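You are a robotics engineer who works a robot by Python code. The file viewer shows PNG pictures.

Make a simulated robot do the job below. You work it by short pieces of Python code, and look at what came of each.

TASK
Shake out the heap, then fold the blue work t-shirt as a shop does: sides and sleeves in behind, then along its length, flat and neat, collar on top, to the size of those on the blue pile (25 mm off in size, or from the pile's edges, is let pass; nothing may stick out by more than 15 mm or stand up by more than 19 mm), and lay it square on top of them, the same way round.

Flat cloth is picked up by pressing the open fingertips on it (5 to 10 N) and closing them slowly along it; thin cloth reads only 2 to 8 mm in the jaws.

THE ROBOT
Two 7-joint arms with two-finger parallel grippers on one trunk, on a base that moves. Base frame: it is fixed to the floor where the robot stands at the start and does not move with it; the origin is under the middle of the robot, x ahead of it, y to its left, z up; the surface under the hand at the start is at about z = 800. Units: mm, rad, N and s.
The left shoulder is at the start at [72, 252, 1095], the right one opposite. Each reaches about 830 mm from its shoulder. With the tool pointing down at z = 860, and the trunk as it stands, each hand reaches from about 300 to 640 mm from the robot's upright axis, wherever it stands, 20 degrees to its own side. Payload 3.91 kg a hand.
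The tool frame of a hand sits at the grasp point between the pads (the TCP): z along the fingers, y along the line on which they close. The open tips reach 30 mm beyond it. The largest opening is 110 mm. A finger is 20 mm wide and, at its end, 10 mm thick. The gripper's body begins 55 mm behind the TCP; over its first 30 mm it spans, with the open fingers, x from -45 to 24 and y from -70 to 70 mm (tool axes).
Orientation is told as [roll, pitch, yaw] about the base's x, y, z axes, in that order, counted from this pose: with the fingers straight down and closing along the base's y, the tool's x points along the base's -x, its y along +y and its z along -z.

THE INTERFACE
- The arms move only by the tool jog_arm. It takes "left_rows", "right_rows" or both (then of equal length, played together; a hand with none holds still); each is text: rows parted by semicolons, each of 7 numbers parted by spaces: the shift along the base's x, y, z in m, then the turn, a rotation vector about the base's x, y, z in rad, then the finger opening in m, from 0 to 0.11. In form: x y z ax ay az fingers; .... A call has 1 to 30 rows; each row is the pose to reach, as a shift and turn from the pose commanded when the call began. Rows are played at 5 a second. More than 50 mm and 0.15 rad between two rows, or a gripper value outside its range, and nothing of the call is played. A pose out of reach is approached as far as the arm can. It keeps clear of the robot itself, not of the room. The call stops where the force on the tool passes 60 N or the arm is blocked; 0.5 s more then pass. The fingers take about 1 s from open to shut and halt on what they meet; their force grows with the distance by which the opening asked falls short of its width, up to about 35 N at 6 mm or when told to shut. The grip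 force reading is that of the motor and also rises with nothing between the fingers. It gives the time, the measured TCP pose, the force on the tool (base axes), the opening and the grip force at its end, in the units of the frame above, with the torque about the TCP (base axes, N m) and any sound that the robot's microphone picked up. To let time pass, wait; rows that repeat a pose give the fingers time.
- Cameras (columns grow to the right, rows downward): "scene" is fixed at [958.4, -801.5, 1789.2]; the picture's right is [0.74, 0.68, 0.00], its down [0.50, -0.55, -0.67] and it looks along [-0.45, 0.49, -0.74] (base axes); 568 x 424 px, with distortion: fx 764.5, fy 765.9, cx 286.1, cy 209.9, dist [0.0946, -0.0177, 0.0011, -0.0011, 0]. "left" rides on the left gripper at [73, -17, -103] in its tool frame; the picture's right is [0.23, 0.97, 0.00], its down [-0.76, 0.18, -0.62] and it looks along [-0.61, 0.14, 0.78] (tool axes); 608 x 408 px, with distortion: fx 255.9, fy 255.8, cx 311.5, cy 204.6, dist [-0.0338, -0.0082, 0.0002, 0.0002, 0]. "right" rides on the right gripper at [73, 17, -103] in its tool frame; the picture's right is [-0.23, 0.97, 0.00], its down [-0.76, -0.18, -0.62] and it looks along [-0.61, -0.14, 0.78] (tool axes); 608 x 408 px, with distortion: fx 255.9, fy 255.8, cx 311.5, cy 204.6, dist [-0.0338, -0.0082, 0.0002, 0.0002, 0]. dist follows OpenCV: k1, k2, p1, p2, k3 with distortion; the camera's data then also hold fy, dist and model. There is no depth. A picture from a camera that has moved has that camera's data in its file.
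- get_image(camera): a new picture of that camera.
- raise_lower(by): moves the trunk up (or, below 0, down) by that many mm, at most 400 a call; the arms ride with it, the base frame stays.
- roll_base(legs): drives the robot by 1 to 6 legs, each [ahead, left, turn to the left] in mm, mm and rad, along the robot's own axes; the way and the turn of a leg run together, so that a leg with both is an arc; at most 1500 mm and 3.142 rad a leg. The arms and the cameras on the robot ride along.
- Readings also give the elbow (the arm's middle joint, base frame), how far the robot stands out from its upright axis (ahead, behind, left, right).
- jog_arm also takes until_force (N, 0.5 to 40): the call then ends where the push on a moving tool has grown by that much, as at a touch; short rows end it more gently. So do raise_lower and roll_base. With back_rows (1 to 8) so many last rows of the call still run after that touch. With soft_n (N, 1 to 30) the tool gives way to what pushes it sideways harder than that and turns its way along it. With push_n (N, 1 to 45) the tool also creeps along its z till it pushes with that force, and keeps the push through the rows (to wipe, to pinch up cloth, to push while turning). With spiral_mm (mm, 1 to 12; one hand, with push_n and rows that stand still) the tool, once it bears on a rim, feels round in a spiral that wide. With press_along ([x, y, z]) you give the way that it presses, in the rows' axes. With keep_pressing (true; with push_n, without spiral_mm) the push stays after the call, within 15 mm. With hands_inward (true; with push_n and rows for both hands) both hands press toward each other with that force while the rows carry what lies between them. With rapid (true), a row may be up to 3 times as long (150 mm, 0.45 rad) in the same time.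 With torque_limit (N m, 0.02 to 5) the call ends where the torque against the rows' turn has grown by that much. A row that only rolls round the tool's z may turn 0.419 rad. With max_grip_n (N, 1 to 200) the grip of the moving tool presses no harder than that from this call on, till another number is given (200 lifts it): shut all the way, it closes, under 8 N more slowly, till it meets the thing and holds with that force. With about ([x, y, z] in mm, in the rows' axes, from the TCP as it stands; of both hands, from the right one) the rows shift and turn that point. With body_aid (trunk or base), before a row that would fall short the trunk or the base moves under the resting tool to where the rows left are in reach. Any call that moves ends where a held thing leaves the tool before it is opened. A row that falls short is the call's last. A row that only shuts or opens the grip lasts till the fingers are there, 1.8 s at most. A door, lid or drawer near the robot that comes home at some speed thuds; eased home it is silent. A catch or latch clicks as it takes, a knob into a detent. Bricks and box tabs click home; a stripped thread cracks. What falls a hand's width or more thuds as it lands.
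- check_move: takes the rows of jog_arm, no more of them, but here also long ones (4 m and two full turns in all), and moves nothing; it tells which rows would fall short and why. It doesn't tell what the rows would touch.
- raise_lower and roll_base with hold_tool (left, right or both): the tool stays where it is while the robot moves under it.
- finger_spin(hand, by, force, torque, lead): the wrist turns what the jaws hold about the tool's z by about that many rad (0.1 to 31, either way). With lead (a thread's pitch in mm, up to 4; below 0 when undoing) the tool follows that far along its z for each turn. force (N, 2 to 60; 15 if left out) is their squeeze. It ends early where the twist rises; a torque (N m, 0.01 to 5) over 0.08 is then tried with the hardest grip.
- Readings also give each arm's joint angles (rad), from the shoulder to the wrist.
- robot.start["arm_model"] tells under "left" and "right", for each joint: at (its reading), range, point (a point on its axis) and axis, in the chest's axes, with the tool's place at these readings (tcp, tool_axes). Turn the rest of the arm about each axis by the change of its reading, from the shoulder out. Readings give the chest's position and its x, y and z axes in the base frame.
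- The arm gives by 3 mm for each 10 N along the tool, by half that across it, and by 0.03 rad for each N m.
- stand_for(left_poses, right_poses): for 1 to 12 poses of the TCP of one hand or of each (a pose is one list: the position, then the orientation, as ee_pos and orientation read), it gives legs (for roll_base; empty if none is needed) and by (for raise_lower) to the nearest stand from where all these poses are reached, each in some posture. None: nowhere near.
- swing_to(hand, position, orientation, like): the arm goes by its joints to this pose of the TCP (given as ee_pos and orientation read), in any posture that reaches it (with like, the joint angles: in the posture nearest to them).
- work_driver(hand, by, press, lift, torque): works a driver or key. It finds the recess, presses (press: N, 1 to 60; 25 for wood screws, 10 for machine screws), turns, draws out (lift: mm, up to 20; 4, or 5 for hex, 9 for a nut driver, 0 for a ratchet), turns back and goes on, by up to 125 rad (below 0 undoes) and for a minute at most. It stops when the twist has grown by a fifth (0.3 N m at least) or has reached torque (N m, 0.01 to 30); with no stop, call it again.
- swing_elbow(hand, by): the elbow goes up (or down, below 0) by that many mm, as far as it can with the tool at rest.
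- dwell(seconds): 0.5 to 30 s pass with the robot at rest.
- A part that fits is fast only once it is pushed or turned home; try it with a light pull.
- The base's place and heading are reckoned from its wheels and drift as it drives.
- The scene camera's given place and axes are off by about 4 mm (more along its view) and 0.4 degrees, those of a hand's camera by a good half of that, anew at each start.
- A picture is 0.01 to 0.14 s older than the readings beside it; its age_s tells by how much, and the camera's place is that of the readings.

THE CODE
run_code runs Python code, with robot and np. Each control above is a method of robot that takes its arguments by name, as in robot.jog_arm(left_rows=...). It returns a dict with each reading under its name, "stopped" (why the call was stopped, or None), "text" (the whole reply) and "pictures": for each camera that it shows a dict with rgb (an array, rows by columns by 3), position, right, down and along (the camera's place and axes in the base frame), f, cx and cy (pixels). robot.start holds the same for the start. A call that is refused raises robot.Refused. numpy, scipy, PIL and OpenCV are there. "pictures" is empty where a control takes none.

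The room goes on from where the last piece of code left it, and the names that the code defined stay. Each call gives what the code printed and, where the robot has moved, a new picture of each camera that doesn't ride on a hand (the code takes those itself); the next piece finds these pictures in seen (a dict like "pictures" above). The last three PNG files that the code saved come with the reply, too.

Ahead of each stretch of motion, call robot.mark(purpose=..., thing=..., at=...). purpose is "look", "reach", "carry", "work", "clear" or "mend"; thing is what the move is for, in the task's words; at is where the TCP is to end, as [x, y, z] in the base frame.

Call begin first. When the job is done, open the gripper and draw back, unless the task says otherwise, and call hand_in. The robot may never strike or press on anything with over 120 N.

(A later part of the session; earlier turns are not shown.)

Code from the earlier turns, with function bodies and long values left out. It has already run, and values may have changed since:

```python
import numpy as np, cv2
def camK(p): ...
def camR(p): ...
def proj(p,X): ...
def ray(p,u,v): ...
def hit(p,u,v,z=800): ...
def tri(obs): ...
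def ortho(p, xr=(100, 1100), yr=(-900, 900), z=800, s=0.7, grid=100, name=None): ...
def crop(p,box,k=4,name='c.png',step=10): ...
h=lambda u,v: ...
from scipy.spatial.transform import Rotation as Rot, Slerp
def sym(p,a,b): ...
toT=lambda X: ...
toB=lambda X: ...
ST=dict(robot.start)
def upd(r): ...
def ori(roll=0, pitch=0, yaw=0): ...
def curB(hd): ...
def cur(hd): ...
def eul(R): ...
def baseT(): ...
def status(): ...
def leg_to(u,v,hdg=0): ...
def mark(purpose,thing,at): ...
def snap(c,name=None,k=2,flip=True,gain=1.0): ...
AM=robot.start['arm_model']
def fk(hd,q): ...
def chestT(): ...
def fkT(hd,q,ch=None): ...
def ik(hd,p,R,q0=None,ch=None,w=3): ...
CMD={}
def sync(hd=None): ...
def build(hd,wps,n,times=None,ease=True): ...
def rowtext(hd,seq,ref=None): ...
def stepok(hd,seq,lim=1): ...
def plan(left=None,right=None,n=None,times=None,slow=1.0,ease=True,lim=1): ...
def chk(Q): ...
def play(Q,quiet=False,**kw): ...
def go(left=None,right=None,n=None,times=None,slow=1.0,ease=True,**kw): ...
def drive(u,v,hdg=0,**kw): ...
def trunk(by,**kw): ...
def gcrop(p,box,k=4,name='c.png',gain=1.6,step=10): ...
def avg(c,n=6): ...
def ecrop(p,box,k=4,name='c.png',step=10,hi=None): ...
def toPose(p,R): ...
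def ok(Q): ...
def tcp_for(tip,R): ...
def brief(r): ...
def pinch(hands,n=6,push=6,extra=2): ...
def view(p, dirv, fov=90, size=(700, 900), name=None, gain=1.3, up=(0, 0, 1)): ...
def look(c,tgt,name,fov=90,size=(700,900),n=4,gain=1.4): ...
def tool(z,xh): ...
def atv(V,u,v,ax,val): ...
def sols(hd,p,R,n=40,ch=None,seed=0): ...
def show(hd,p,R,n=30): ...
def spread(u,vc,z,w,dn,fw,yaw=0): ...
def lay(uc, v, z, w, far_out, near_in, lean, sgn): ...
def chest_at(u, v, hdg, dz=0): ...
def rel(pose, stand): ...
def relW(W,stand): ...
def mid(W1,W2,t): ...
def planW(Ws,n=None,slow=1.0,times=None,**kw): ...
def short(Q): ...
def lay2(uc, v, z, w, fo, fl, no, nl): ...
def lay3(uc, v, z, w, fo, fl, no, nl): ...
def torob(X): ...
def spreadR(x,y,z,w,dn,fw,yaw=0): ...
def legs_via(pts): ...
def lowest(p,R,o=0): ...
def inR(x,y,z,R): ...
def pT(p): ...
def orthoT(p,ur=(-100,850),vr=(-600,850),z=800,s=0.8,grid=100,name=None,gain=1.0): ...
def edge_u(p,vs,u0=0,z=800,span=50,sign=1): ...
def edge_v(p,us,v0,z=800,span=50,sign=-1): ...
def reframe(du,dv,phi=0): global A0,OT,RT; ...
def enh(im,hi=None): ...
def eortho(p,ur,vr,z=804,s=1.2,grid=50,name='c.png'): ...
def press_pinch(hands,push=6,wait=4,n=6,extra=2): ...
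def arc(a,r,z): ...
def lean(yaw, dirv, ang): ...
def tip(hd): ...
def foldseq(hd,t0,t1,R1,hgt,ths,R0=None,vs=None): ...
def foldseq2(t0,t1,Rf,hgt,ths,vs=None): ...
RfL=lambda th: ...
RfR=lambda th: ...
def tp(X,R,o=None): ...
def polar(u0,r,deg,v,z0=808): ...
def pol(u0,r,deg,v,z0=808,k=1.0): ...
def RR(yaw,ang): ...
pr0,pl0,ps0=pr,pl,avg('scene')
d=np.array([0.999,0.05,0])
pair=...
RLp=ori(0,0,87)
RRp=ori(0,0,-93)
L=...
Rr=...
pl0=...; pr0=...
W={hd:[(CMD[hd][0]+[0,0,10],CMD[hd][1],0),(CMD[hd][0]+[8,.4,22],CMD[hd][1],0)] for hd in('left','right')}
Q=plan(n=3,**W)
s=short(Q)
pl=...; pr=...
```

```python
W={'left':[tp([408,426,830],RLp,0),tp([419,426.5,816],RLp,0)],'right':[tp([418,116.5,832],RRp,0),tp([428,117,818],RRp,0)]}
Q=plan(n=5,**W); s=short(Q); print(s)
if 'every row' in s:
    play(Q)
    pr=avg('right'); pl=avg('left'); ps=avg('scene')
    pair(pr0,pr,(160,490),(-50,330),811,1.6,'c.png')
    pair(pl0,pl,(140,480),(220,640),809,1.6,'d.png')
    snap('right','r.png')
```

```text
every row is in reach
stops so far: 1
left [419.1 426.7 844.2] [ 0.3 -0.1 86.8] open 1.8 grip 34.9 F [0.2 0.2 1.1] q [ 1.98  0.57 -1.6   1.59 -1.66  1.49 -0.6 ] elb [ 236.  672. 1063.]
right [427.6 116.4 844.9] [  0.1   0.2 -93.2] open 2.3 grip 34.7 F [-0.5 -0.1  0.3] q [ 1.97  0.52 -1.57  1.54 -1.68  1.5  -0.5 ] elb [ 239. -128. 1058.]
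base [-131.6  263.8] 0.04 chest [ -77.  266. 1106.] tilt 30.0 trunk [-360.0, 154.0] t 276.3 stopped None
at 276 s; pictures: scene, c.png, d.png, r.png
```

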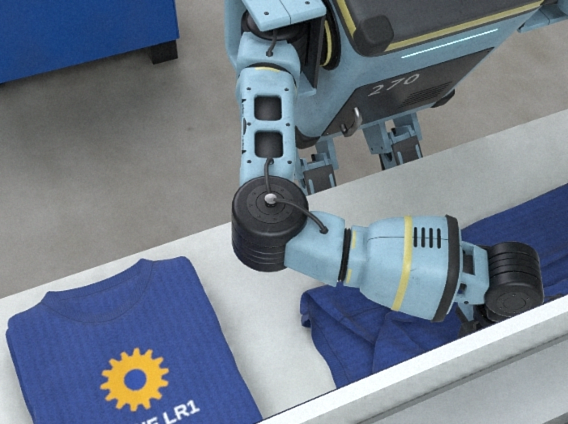

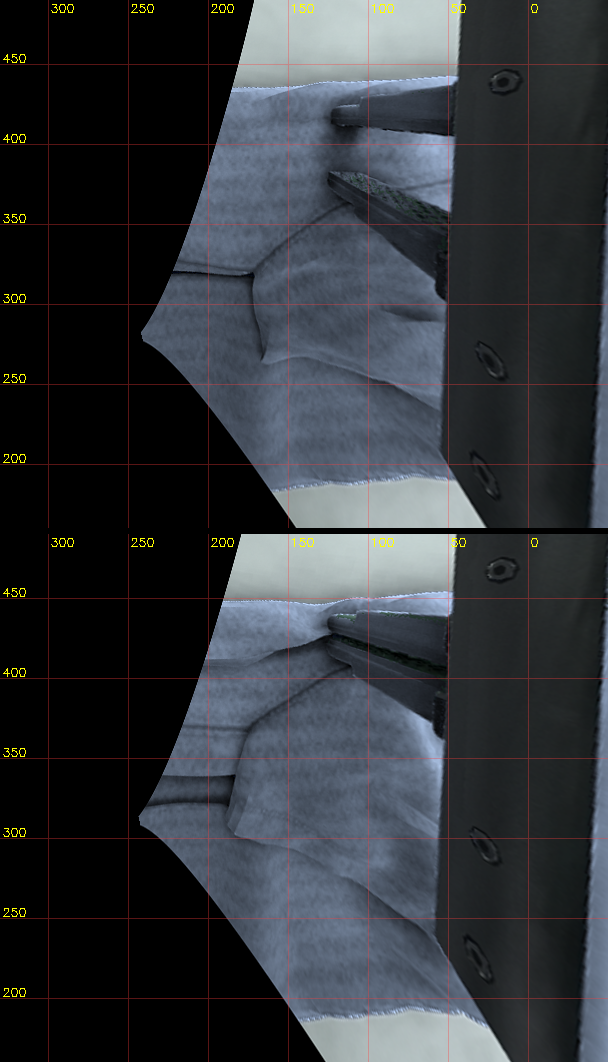

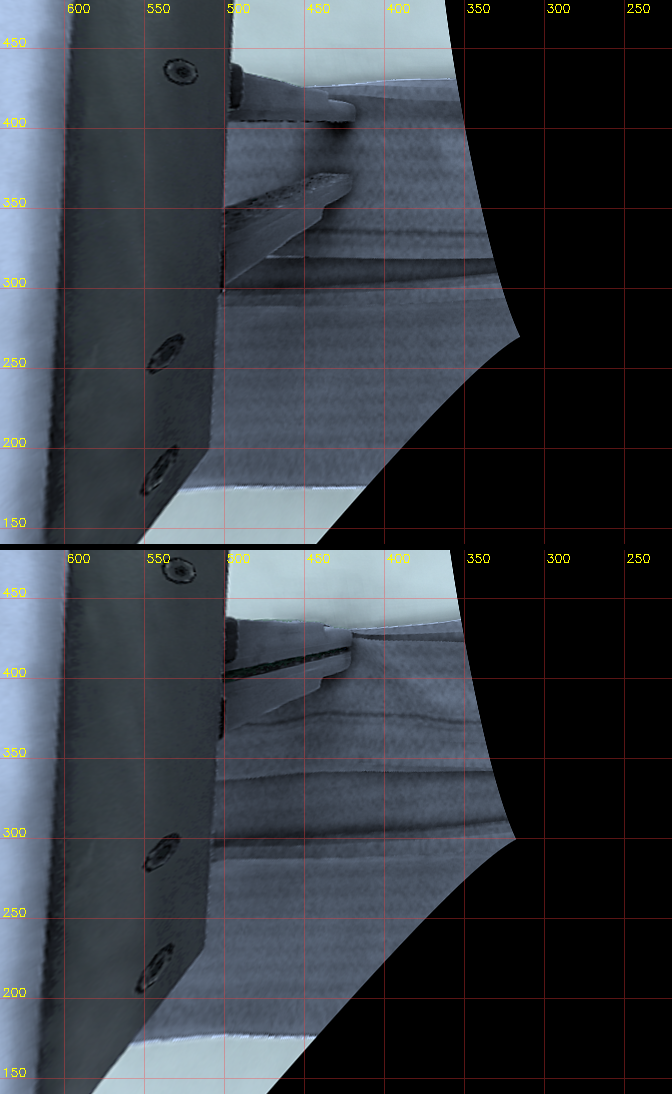

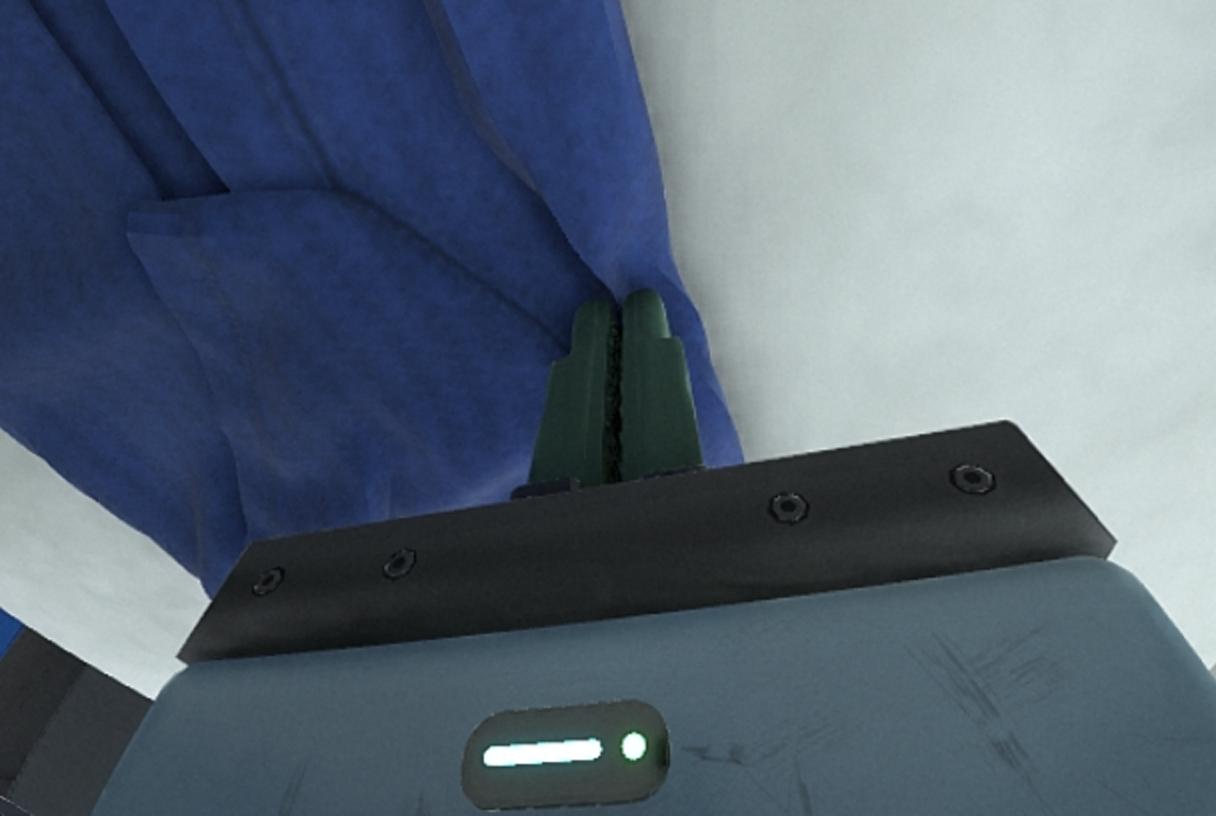

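```python
L=[tp([424,426.7,816],RLp,10),tp([431,427,816],RLp,22),tp([438,427.5,824],RLp,24),tp([432,430,870],ori(0,0,80),26),([330,470,1020],ori(0,0,45),30),([235,480,1110],ori(0,-5,8),38)]
Rr=[tp([433,117,818],RRp,10),tp([440,117.5,818],RRp,22),tp([447,118,826],RRp,24),tp([441,116,872],ori(0,0,-86),26),([335,100,1020],ori(0,0,-48),30),([240,110,1110],ori(0,-5,-8),38)]
Q=plan(left=L,right=Rr,times=[1.5,3,4.5,6.5,11.5,16],n=16,ease=False); s=short(Q); print(s,len(Q['left']))
if 'every row' in s:
    mark('clear','blue work t-shirt',[240,110,1110])
    play(Q)
    pr=avg('right',8); pl=avg('left',8); ps=avg('scene',8)
    eortho(pr,(140,500),(-150,420),z=810,s=2,name='c.png')
    eortho(pl,(140,500),(100,670),z=808,s=2,name='d.png')
    eortho(ps,(140,400),(-150,450),z=810,s=2,name='e.png')
```

```text
every row is in reach 17
stops so far: 1
left [ 234.9  480.3 1108. ] [ 0.1 -5.5  7.7] open 36.8 grip 0.1 F [ 0.4  0.2 -0.2] q [ 2.52  0.9  -1.32  2.2  -1.1   1.86 -1.62] elb [ 148.  760. 1194.]
right [ 240.3  109.5 1107.6] [-0.2 -5.  -8.1] open 36.1 grip 0.1 F [ 0.1 -0.5  0.2] q [ 2.52  0.71 -1.35  2.13 -1.11  1.81 -1.5 ] elb [ 183. -182. 1213.]
base [-131.6  263.8] 0.04 chest [ -77.  266. 1105.] tilt 30.1 trunk [-360.0, 154.0] t 280.2 stopped None
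at 280 s; pictures: scene, c.png, d.png, e.png
```

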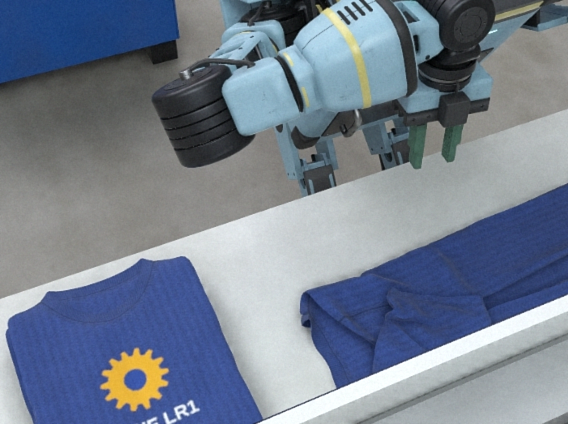

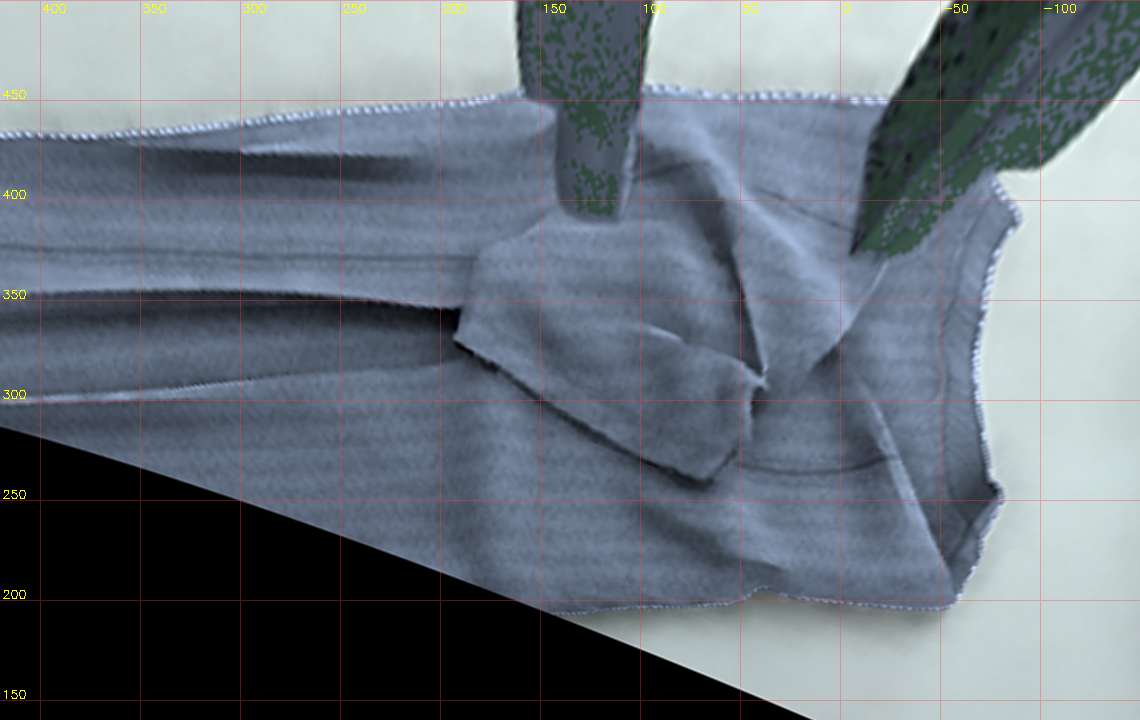

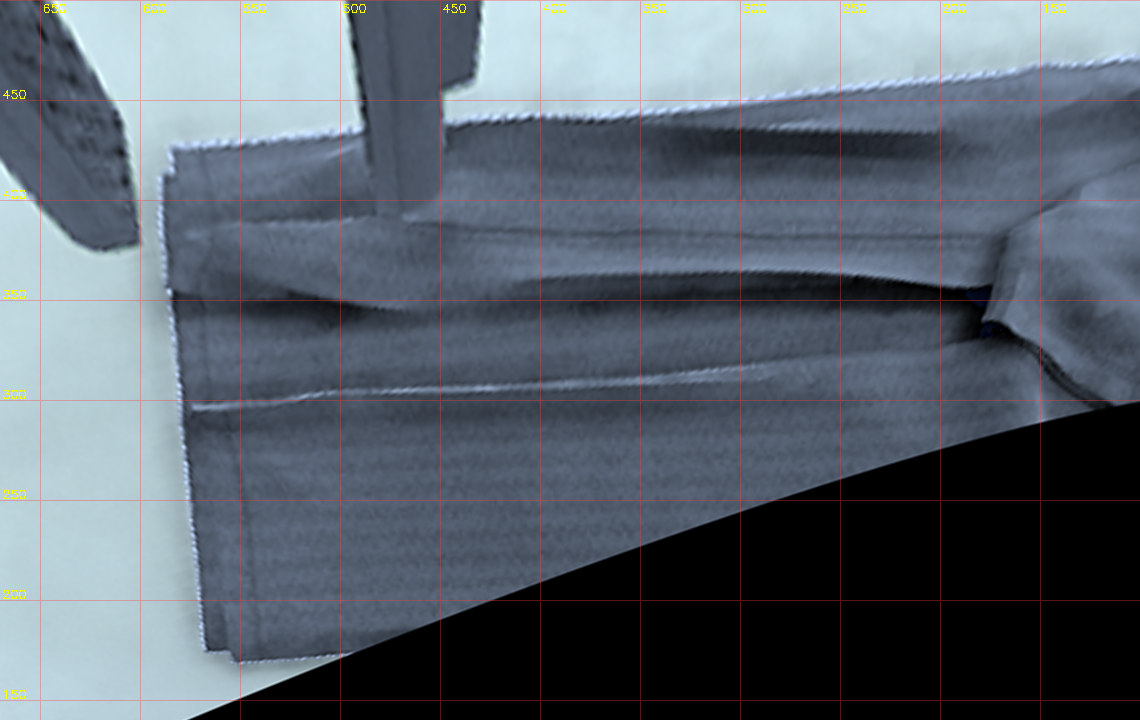

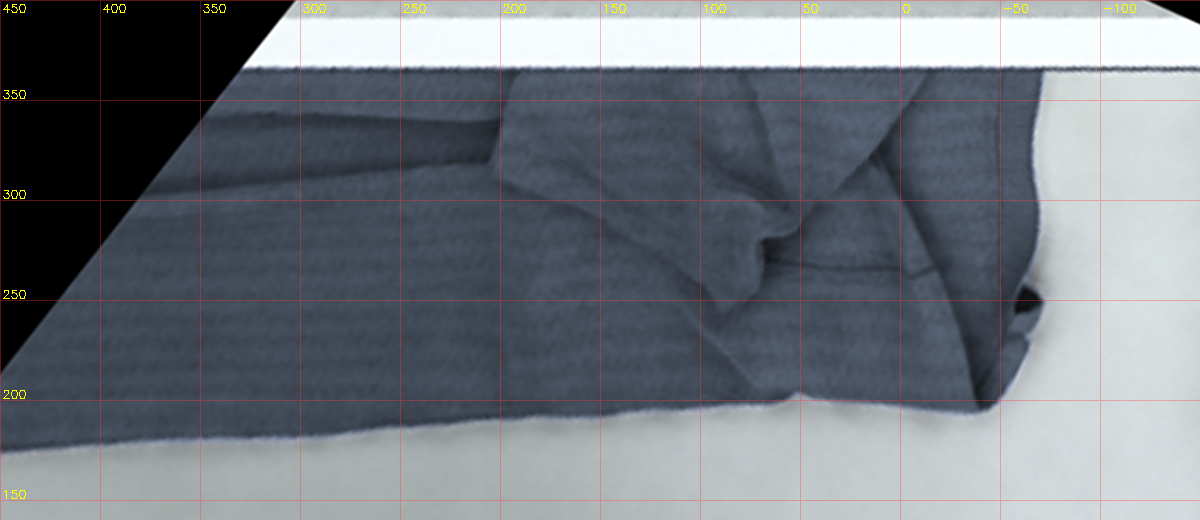

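```python
from scipy import ndimage as ndi
def warp(p,U,V,z,off=(0,0,0)):
    q=pT(p); X=np.c_[U.ravel(),V.ravel(),np.full(U.size,z)]+np.array(off)
    uv=proj(q,X).astype(np.float32).reshape(*U.shape,2)
    g=p['rgb'].astype(np.float32).sum(2)
    im=cv2.remap(g,uv[...,0],uv[...,1],cv2.INTER_CUBIC,borderValue=0)
    ok=(uv[...,0]>2)&(uv[...,0]<g.shape[1]-3)&(uv[...,1]>2)&(uv[...,1]<g.shape[0]-3)
    return im,ok
def hp(im,s1=1.0,s2=5):
    l=np.log(np.maximum(im,5)); x=ndi.gaussian_filter(l,s1)-ndi.gaussian_filter(l,s2); 
    return x/np.sqrt(ndi.gaussian_filter(x*x,5)+1e-5)
def sweep(a,b,ur,vr,zs,offb=(0,0,0),sig=7,s1=1.0,s2=5):
    U,V=np.meshgrid(np.arange(ur[1],ur[0],-1.),np.arange(vr[1],vr[0],-1.),indexing='ij'); C=[]
    for z in zs:
        A,oa=warp(a,U,V,z); B,ob=warp(b,U,V,z,offb); A=hp(A,s1,s2);B=hp(B,s1,s2)
        c=ndi.gaussian_filter(A*B,sig)/np.sqrt(ndi.gaussian_filter(A*A,sig)*ndi.gaussian_filter(B*B,sig)+1e-6); C.append(np.where(oa&ob,c,-1))
    C=np.array(C); return U,V,np.array(zs)[C.argmax(0)],C.max(0)
pr=avg('right',16); pl=avg('left',16); ps=avg('scene',16)
zs=np.arange(795,845,1.5)
for du in(4,6,8,10,12):
    U,V,Z,Cm=sweep(pr,pl,(310,430),(200,400),np.arange(790,840,2.),offb=(du,0,0)); print('RL',du,Cm.mean().round(3),np.median(Z))
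for du in(-9,-6,-3,0,3):
  print('RS',du,[ (dv,)+(lambda r:(r[3].mean().round(3),np.median(r[2])))(sweep(pr,ps,(215,340),(-40,200),np.arange(795,840,2.),offb=(du,dv,0),s1=1.5,s2=6)) for dv in(6,9,12,15)])
```

```text
RL 4 0.411 828.0
RL 6 0.715 830.0
RL 8 0.887 818.0
RL 10 0.77 810.0
RL 12 0.497 798.0
RS -9 [(6, np.float32(0.508), np.float64(817.0)), (9, np.float32(0.527), np.float64(815.0)), (12, np.float32(0.56), np.float64(811.0)), (15, np.float32(0.573), np.float64(811.0))]
RS -6 [(6, np.float32(0.52), np.float64(817.0)), (9, np.float32(0.552), np.float64(815.0)), (12, np.float32(0.58), np.float64(813.0)), (15, np.float32(0.573), np.float64(813.0))]
RS -3 [(6, np.float32(0.54), np.float64(819.0)), (9, np.float32(0.585), np.float64(817.0)), (12, np.float32(0.584), np.float64(815.0)), (15, np.float32(0.555), np.float64(813.0))]
RS 0 [(6, np.float32(0.574), np.float64(819.0)), (9, np.float32(0.596), np.float64(817.0)), (12, np.float32(0.571), np.float64(815.0)), (15, np.float32(0.541), np.float64(813.0))]
RS 3 [(6, np.float32(0.598), np.float64(821.0)), (9, np.float32(0.579), np.float64(819.0)), (12, np.float32(0.549), np.float64(817.0)), (15, np.float32(0.516), np.float64(815.0))]
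at 280 s; pictures: none, as the robot has not moved
```

```python
def hmap(U,V,Z,Cm,lo,hi,name,thr=.5,k=2):
    from PIL import Image,ImageDraw
    t=np.clip((Z-lo)/(hi-lo),0,1); im=cv2.applyColorMap((t*255).astype(np.uint8),cv2.COLORMAP_TURBO)[...,::-1].copy(); im[Cm<thr]=40
    I=Image.fromarray(im).resize((im.shape[1]*k,im.shape[0]*k),0); d=ImageDraw.Draw(I)
    for u in range(int(U.min()//50+1)*50,int(U.max()),50): y=(U.max()-u)*k; d.line([0,y,I.width,y],fill=(255,255,255),width=1); d.text((2,y+1),str(u),fill=(255,255,255))
    for v in range(int(V.min()//50+1)*50,int(V.max()),50): x=(V.max()-v)*k; d.line([x,0,x,I.height],fill=(255,255,255),width=1); d.text((x+2,2),str(v),fill=(255,255,255))
    for i in range(12,Z.shape[0],25):
        for j in range(12,Z.shape[1],25):
            if Cm[i,j]>thr: d.text((j*k-6,i*k-5),'%d'%round(Z[i,j]-800),fill=(0,0,0))
    I.save(name)
U,V,Z,Cm=sweep(pr,pl,(220,480),(-20,600),np.arange(800,856,1.),offb=(8.2,0,0),sig=5)
hmap(U,V,Z,Cm,805,845,'c.png',thr=.6)
U,V,Z,Cm=sweep(pr,ps,(180,370),(-100,350),np.arange(798,850,1.),offb=(-1.5,10,0),s1=1.5,s2=6,sig=7)
hmap(U,V,Z,Cm,803,843,'d.png',thr=.5,k=2)
```

```text
at 280 s; pictures: c.png, d.png
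```

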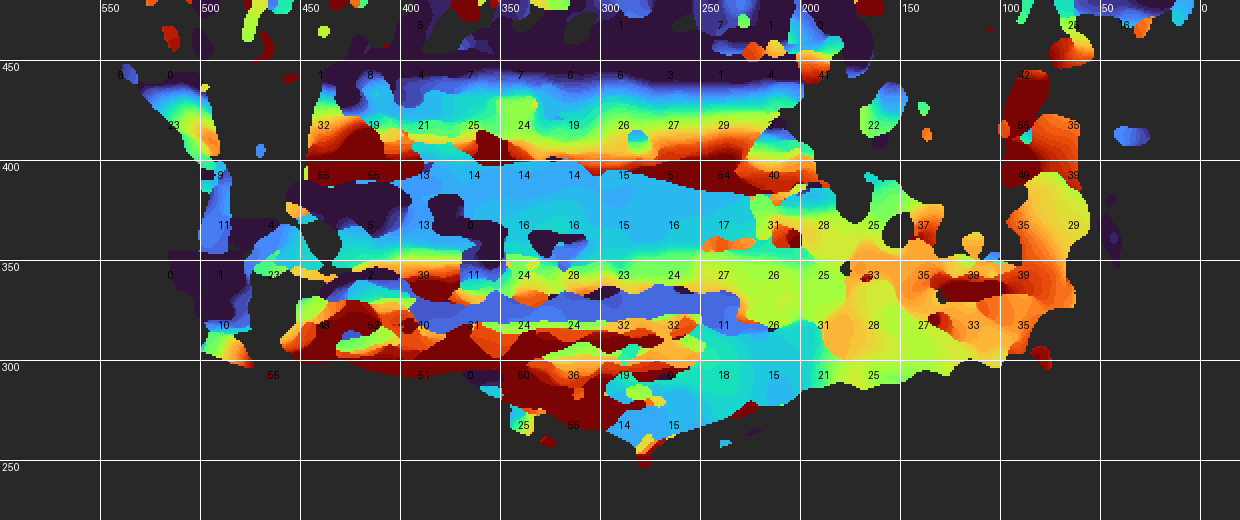

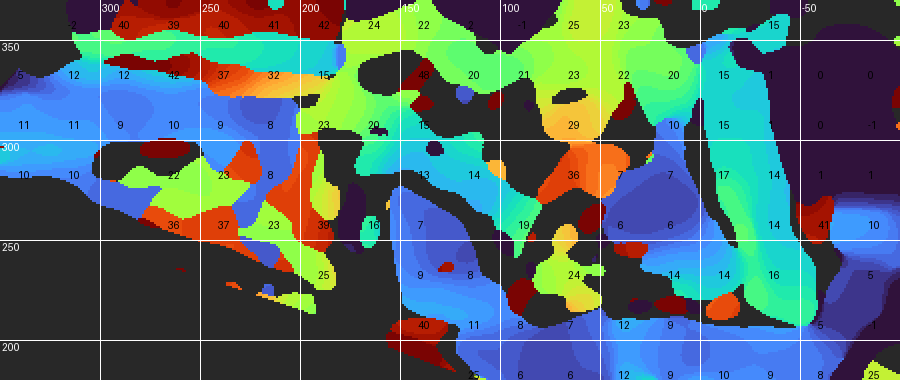

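```python
sync()
Rr=[([340,50,990],ori(0,0,-50),32),tp([405,-10,850],ori(0,0,-88),30),tp([408,-12,817],ori(0,0,-92),30)]
Q=plan(right=Rr); s=short(Q); print(s,len(Q['right']))
if 'every row' in s:
    mark('mend','blue work t-shirt: far shoulder, ridge in the sleeve',[408,-12,847])
    play(Q)
    pr0=avg('right',8)
    snap('right','r.png')
    eortho(pr0,(200,490),(-110,130),z=812,s=3,name='c.png')
```

```text
every row is in reach 13
stops so far: 1
left [ 235.   480.4 1107.8] [ 0.2 -5.3  7.8] open 36.8 grip 0.1 F [ 0.3  0.1 -0.1] q [ 2.51  0.9  -1.32  2.2  -1.1   1.86 -1.61] elb [ 148.  760. 1195.]
right [407.9 -11.9 845.9] [ -0.2   0.  -92.1] open 30.1 grip 0.1 F [-0.3 -0.1  0.1] q [ 2.06  0.84 -1.71  1.67 -1.6   1.42 -0.7 ] elb [ 181. -217. 1085.]
base [-131.5  263.9] 0.04 chest [ -77.  266. 1106.] tilt 30.0 trunk [-360.0, 154.0] t 283.3 stopped None
at 283 s; pictures: scene, r.png, c.png
```

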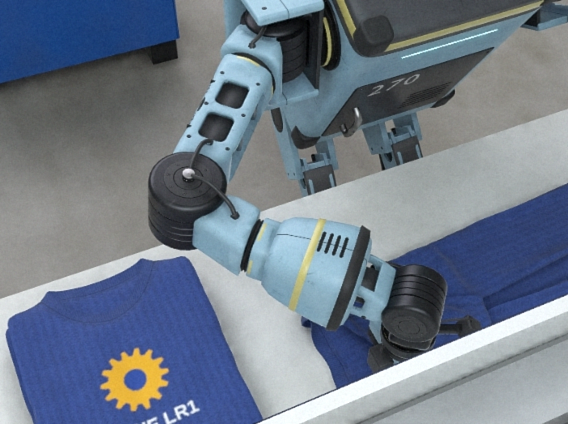

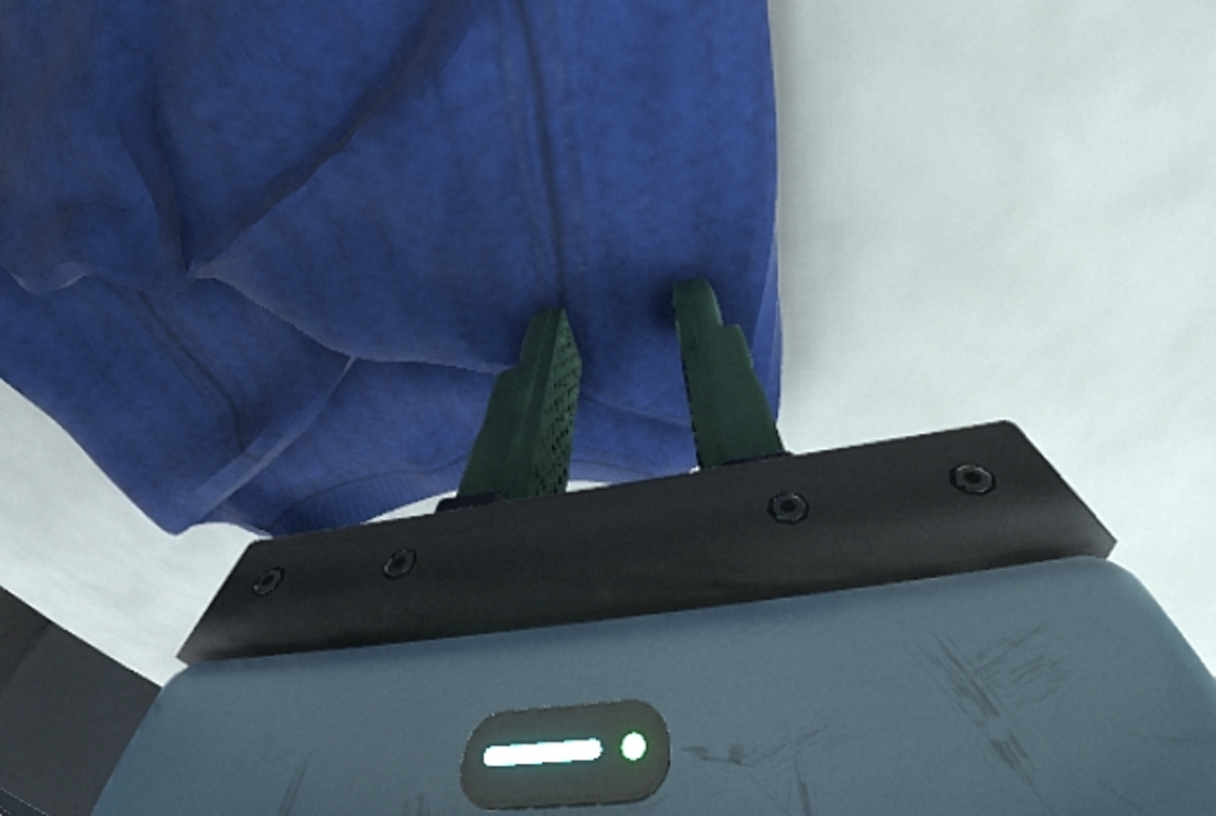

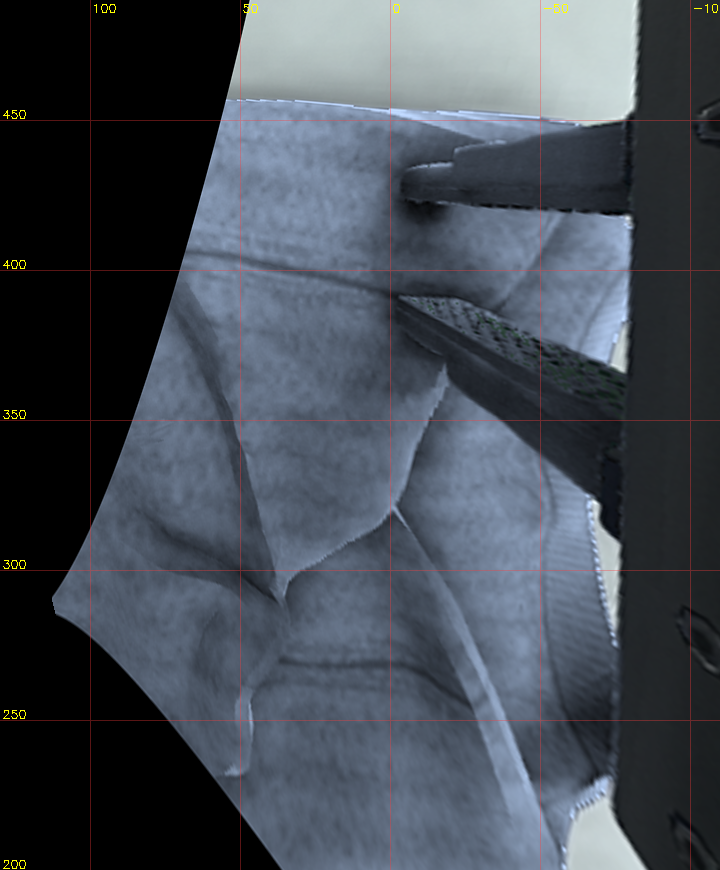

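```python
r=press_pinch(['right'],push=5,wait=3,n=6,extra=2)
sync(); CMD['right']=(CMD['right'][0],CMD['right'][1],0)
Rp=ori(0,0,-92)
if ST['right']['open']>1.2 if isinstance(ST.get('right'),dict) and 'open' in ST['right'] else True:
    Q=plan(right=[tp([410,-13,826],Rp,0),tp([419,-17,829],Rp,0),tp([425,-19,819],Rp,0)],n=5); s=short(Q); print(s)
    if 'every row' in s:
        mark('mend','blue work t-shirt: smooth the far sleeve',[425,-19,849]); play(Q)
pr=avg('right',8); snap('right','r.png')
eortho(pr,(200,490),(-110,130),z=812,s=3,name='c.png')
```

```text
stops so far: 1
left [ 234.7  480.6 1107.8] [ 0.1 -5.3  7.8] open 36.8 grip 0.1 F [ 0.4  0.2 -0.1] q [ 2.51  0.9  -1.32  2.2  -1.1   1.86 -1.61] elb [ 148.  760. 1195.]
right [407.8 -12.2 839.1] [  0.2   0.1 -92. ] open 2.8 grip 4.0 F [-0.1  0.8  4.1] q [ 2.05  0.84 -1.71  1.67 -1.62  1.4  -0.7 ] elb [ 181. -216. 1081.]
base [-131.6  263.8] 0.04 chest [ -77.  266. 1106.] tilt 30.0 trunk [-360.0, 154.0] t 291.0 stopped None
every row is in reach
stops so far: 1
left [ 235.   480.4 1107.8] [ 0.2 -5.3  7.8] open 36.8 grip 0.1 F [0.4 0.1 0. ] q [ 2.51  0.9  -1.32  2.2  -1.1   1.86 -1.61] elb [ 148.  760. 1195.]
right [425.1 -18.9 846.9] [ -0.3   0.3 -91.9] open 1.8 grip 35.3 F [-0.3  0.1  0.6] q [ 2.06  0.82 -1.69  1.59 -1.59  1.42 -0.77] elb [ 187. -210. 1083.]
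base [-131.6  263.8] 0.04 chest [ -77.  266. 1106.] tilt 30.0 trunk [-360.0, 154.0] t 292.2 stopped None
at 292 s; pictures: scene, r.png, c.png
```

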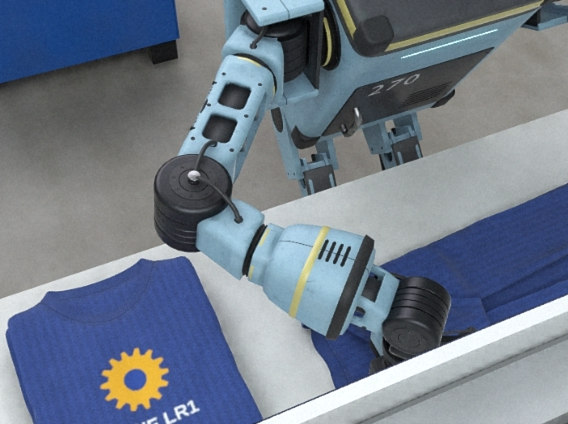

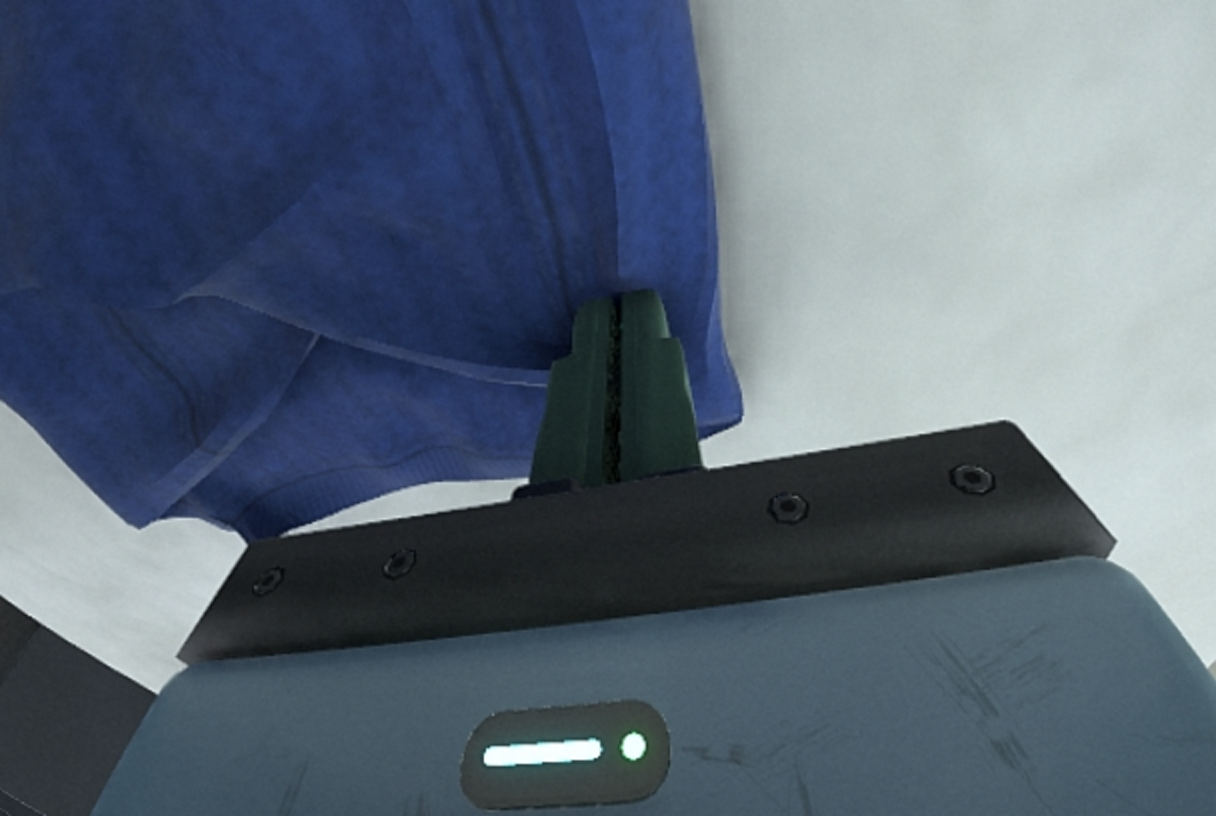

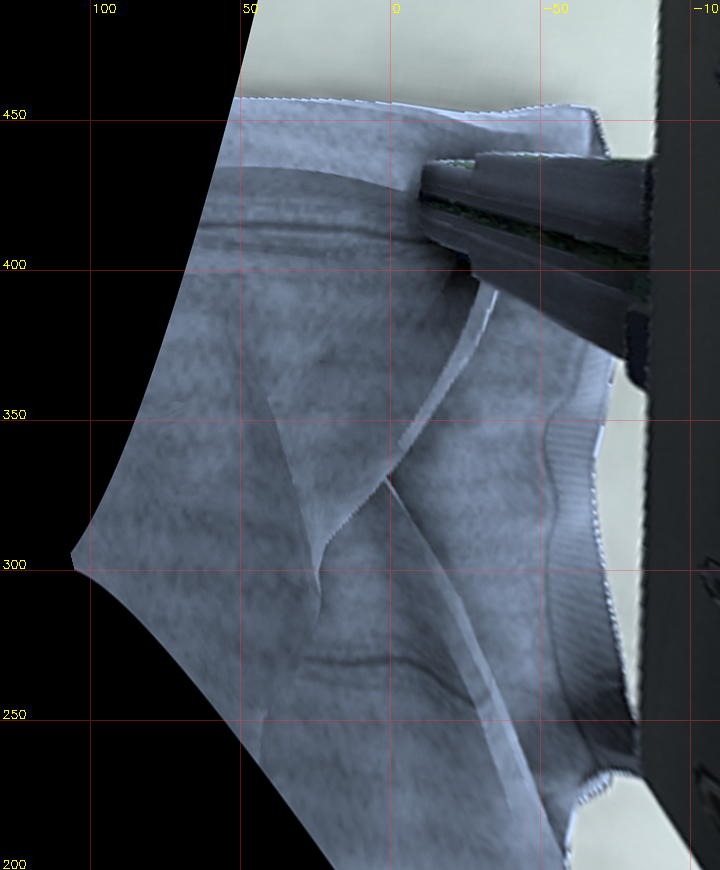

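```python
sync(); CMD['right']=(CMD['right'][0],CMD['right'][1],0)
Rr=[tp([432,-22,818],Rp,0),tp([437,-22,818],Rp,10),tp([444,-22,818],Rp,22),tp([451,-22,826],Rp,24),tp([445,-15,872],Rp,26),([380,50,1000],ori(0,0,-115),34),([345,110,1075],ori(0,0,-140),40)]
Q=plan(right=Rr,times=[1,2.5,4,5.5,7.5,12,15],n=15,ease=False); s=short(Q); print(s,len(Q['right']))
if 'every row' in s:
    mark('clear','blue work t-shirt',[345,110,1075]); play(Q)
    pr=avg('right',10); pl=avg('left',10); ps=avg('scene',10)
    eortho(pr,(140,500),(-150,420),z=810,s=2,name='c.png')
    eortho(pl,(140,500),(-50,670),z=808,s=1.6,name='d.png')
    eortho(ps,(140,400),(-150,450),z=810,s=2,name='e.png')
```

```text
every row is in reach 15
stops so far: 1
left [ 234.9  480.4 1107.8] [ 0.2 -5.3  7.8] open 36.8 grip 0.0 F [0.4 0.1 0. ] q [ 2.51  0.9  -1.32  2.2  -1.1   1.86 -1.61] elb [ 148.  760. 1194.]
right [ 344.2  110.3 1074.9] [   0.2   -0.3 -140.1] open 38.4 grip 0.2 F [-0.1 -0.5 -0.2] q [ 2.48  0.62 -1.55  1.78 -1.22  1.75  0.49] elb [ 206. -157. 1202.]
base [-131.6  263.8] 0.04 chest [ -77.  266. 1105.] tilt 30.1 trunk [-360.0, 154.0] t 295.8 stopped None
at 296 s; pictures: scene, c.png, d.png, e.png
```

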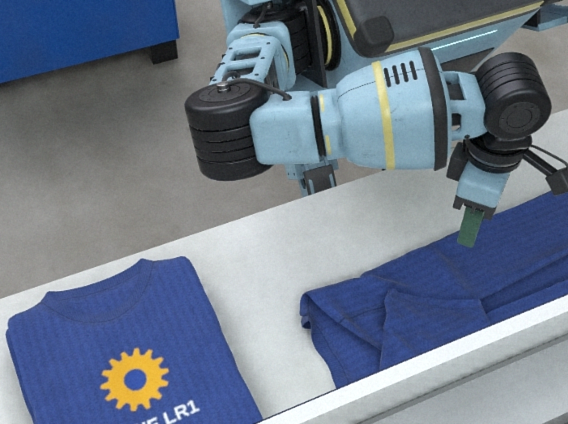

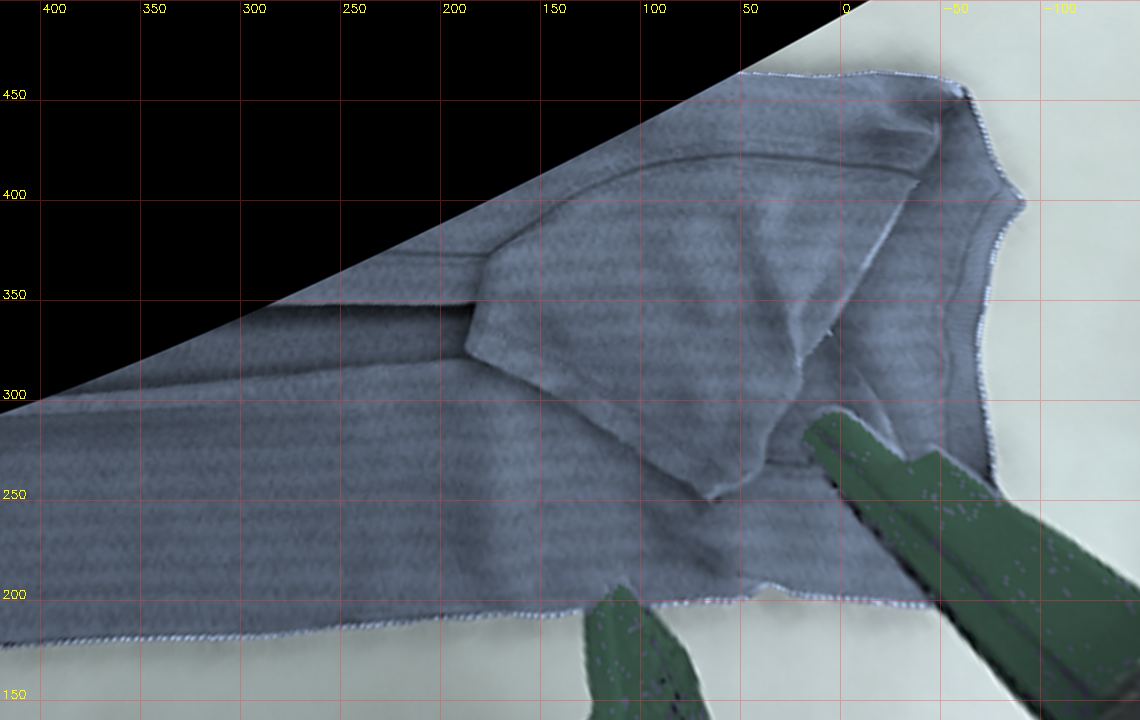

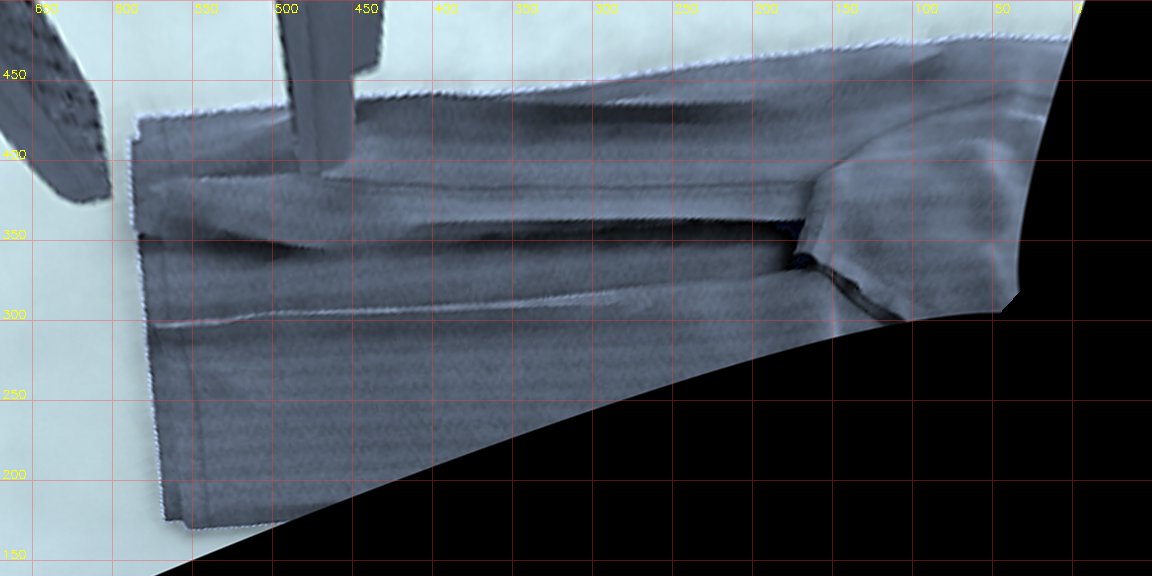

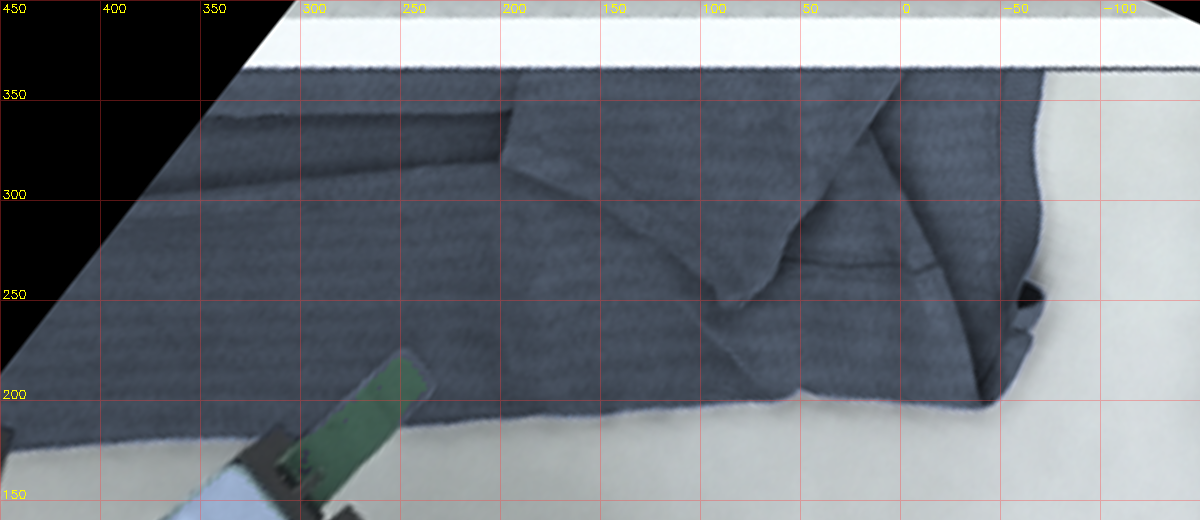

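```python
print(np.round(AM['left']['range'],2).tolist(), np.round(AM['right']['range'],2).tolist())
tg=lambda a:np.tan(np.radians(a))
def GR(hd,lv,lu=0,yaw=2.8):
    # closing along the strip; lv: fingers lean toward +v, lu: toward +u ; left camera toward -u, right camera toward +u
    Rz=Rot.from_euler('z',yaw,degrees=True).as_matrix()
    return Rz@tool([tg(lu),tg(lv),-1],[-1,0,0] if hd=='left' else [1,0,0])
def WW(far,near,lv,luf=-3,lun=5,o=30):
    return {'left':tp(far,GR('left',lv,luf),o),'right':tp(near,GR('right',lv,lun),o)}
def chk(Ws,stand,n=None):
    Q={hd:[rel(W[hd],stand)+(W[hd][2],) for W in Ws] for hd in('left','right')}
    return short(Q)
sync()
hov=WW([400,588,960],[196,566,960],0); pk=WW([400,588,806],[196,566,806],-5)
for st in [(-190,530,0),(-215,545,-15),(-160,500,0),(-250,600,-20),(-280,700,-30),(-150,490,-10)]:
    print(st,chk([hov,pk],st))
```

```text
[[-1.15, 2.97], [-0.4, 2.57], [-2.57, 2.57], [0.03, 2.51], [-2.86, 2.86], [-2.01, 2.01], [-3.0, 3.0]] [[-1.15, 2.97], [-0.4, 2.57], [-2.57, 2.57], [0.03, 2.51], [-2.86, 2.86], [-2.01, 2.01], [-3.0, 3.0]]
(-190, 530, 0) every row is in reach
(-215, 545, -15) every row is in reach
(-160, 500, 0) every row is in reach
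(-250, 600, -20) every row is in reach
(-280, 700, -30) every row is in reach
(-150, 490, -10) every row is in reach
at 296 s; pictures: scene
```

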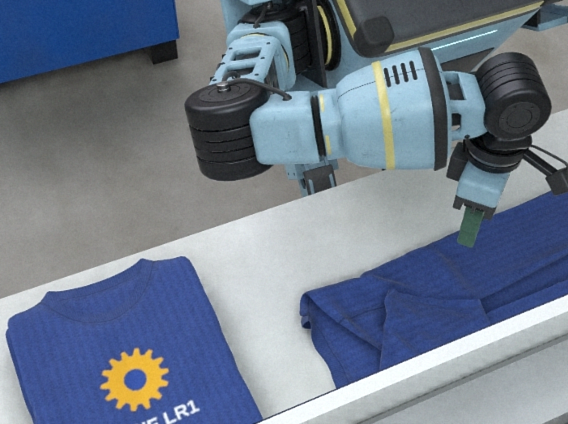

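```python
arcpts=[(0,0,-4),(25,60,-10),(90,150,-5),(200,225,5),(315,245,18),(430,220,30),(530,150,40),(585,70,45),(600,18,45)]
def arcW(D,h,lv,far0=(400,570),near0=(197,548),luf=-2,lun=3):
    f=np.array([far0[0]+.049*D,far0[1]-D,806+h]); n=np.array([near0[0]+.049*D,near0[1]-D*0.955,806+h])
    return WW(f,n,lv,luf,lun,0)
A=[arcW(*a) for a in arcpts]
hov=WW([400,588,960],[196,566,960],0,-2,3)
mid=WW([420,200,1000],[220,200,1000],20,-2,3)
for st in [(-160,500,0),(-150,490,-10),(-150,450,-15),(-140,400,-10)]:
    print(st,chk([hov]+A,st))
for st in [(-140,150,0),(-140,200,-10),(-150,200,-15),(-150,250,-20),(-140,100,-10)]:
    print('end',st,chk([arcW(530,150,40)]+A[::-1],st))
```

```text
(-160, 500, 0) left hand would fall short: rows 5-10 (row 5: the arm would meet the robot's body; short by 62.0 mm and 0.07 rad; no clear posture reaches the last pose from here)
(-150, 490, -10) left hand would fall short: rows 6-10 (row 6: the arm would meet the robot's body; short by 108.0 mm and 0.209 rad; no clear posture reaches the last pose from here; it does with the base 424.0 mm ahead and -424.0 to the left)
(-150, 450, -15) left hand would fall short: rows 6-10 (row 6: the arm would meet the robot's body; short by 54.0 mm and 0.087 rad; no clear posture reaches the last pose from here; it does with the base 318.0 mm ahead and -318.0 to the left)
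right hand would fall short: rows 1-4 (row 1: the arm would meet the robot's body; short by 56.0 mm and 0.052 rad; another posture of the arm reaches the last pose)
(-140, 400, -10) left hand would fall short: rows 6-10 (row 6: the arm would meet the robot's body; short by 41.0 mm and 0.07 rad; no clear posture reaches the last pose from here; it does with the base 318.0 mm ahead and -318.0 to the left)
right hand would fall short: rows 1-4 (row 1: the arm would meet the robot's body; short by 94.0 mm and 0.105 rad; another posture of the arm reaches the last pose)
end (-140, 150, 0) left hand would fall short: rows 1-5 (row 1: the arm would meet the robot's body; short by 127.0 mm and 0.209 rad; another posture of the arm reaches the last pose)
right hand would fall short: rows 7-10 (row 7: the arm would meet the robot's body; short by 34.0 mm and 0.07 rad; no clear posture reaches the last pose from here; it does with the base 0.0 mm ahead and 300.0 to the left)
end (-140, 200, -10) left hand would fall short: rows 1-5 (row 1: the arm would meet the robot's body; short by 110.0 mm and 0.192 rad; another posture of the arm reaches the last pose)
right hand would fall short: rows 7-10 (row 7: the arm would meet the robot's body; short by 39.0 mm and 0.07 rad; no clear posture reaches the last pose from here; it does with the base 0.0 mm ahead and 300.0 to the left)
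end (-150, 200, -15) left hand would fall short: rows 1-5 (row 1: the arm would meet the robot's body; short by 79.0 mm and 0.157 rad; another posture of the arm reaches the last pose)
right hand would fall short: rows 7-10 (row 7: the arm would meet the robot's body; short by 64.0 mm and 0.122 rad; no clear posture reaches the last pose from here; it does with the base 0.0 mm ahead and 300.0 to the left)
end (-150, 250, -20) left hand would fall short: rows 1-5 (row 1: the arm would meet the robot's body; short by 88.0 mm and 0.175 rad; another posture of the arm reaches the last pose)
right hand would fall short: rows 7-10 (row 7: the arm would meet the robot's body; short by 48.0 mm and 0.087 rad; no clear posture reaches the last pose from here; it does with the base 0.0 mm ahead and 300.0 to the left)
end (-140, 100, -10) left hand would fall short: rows 1-4 (row 1: the arm would meet the robot's body; short by 33.0 mm and 0.07 rad; another posture of the arm reaches the last pose)
right hand would fall short: rows 7-10 (row 7: the arm would meet the robot's body; short by 118.0 mm and 0.227 rad; no clear posture reaches the last pose from here; it does with the base 0.0 mm ahead and 450.0 to the left)
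at 296 s; pictures: scene
```

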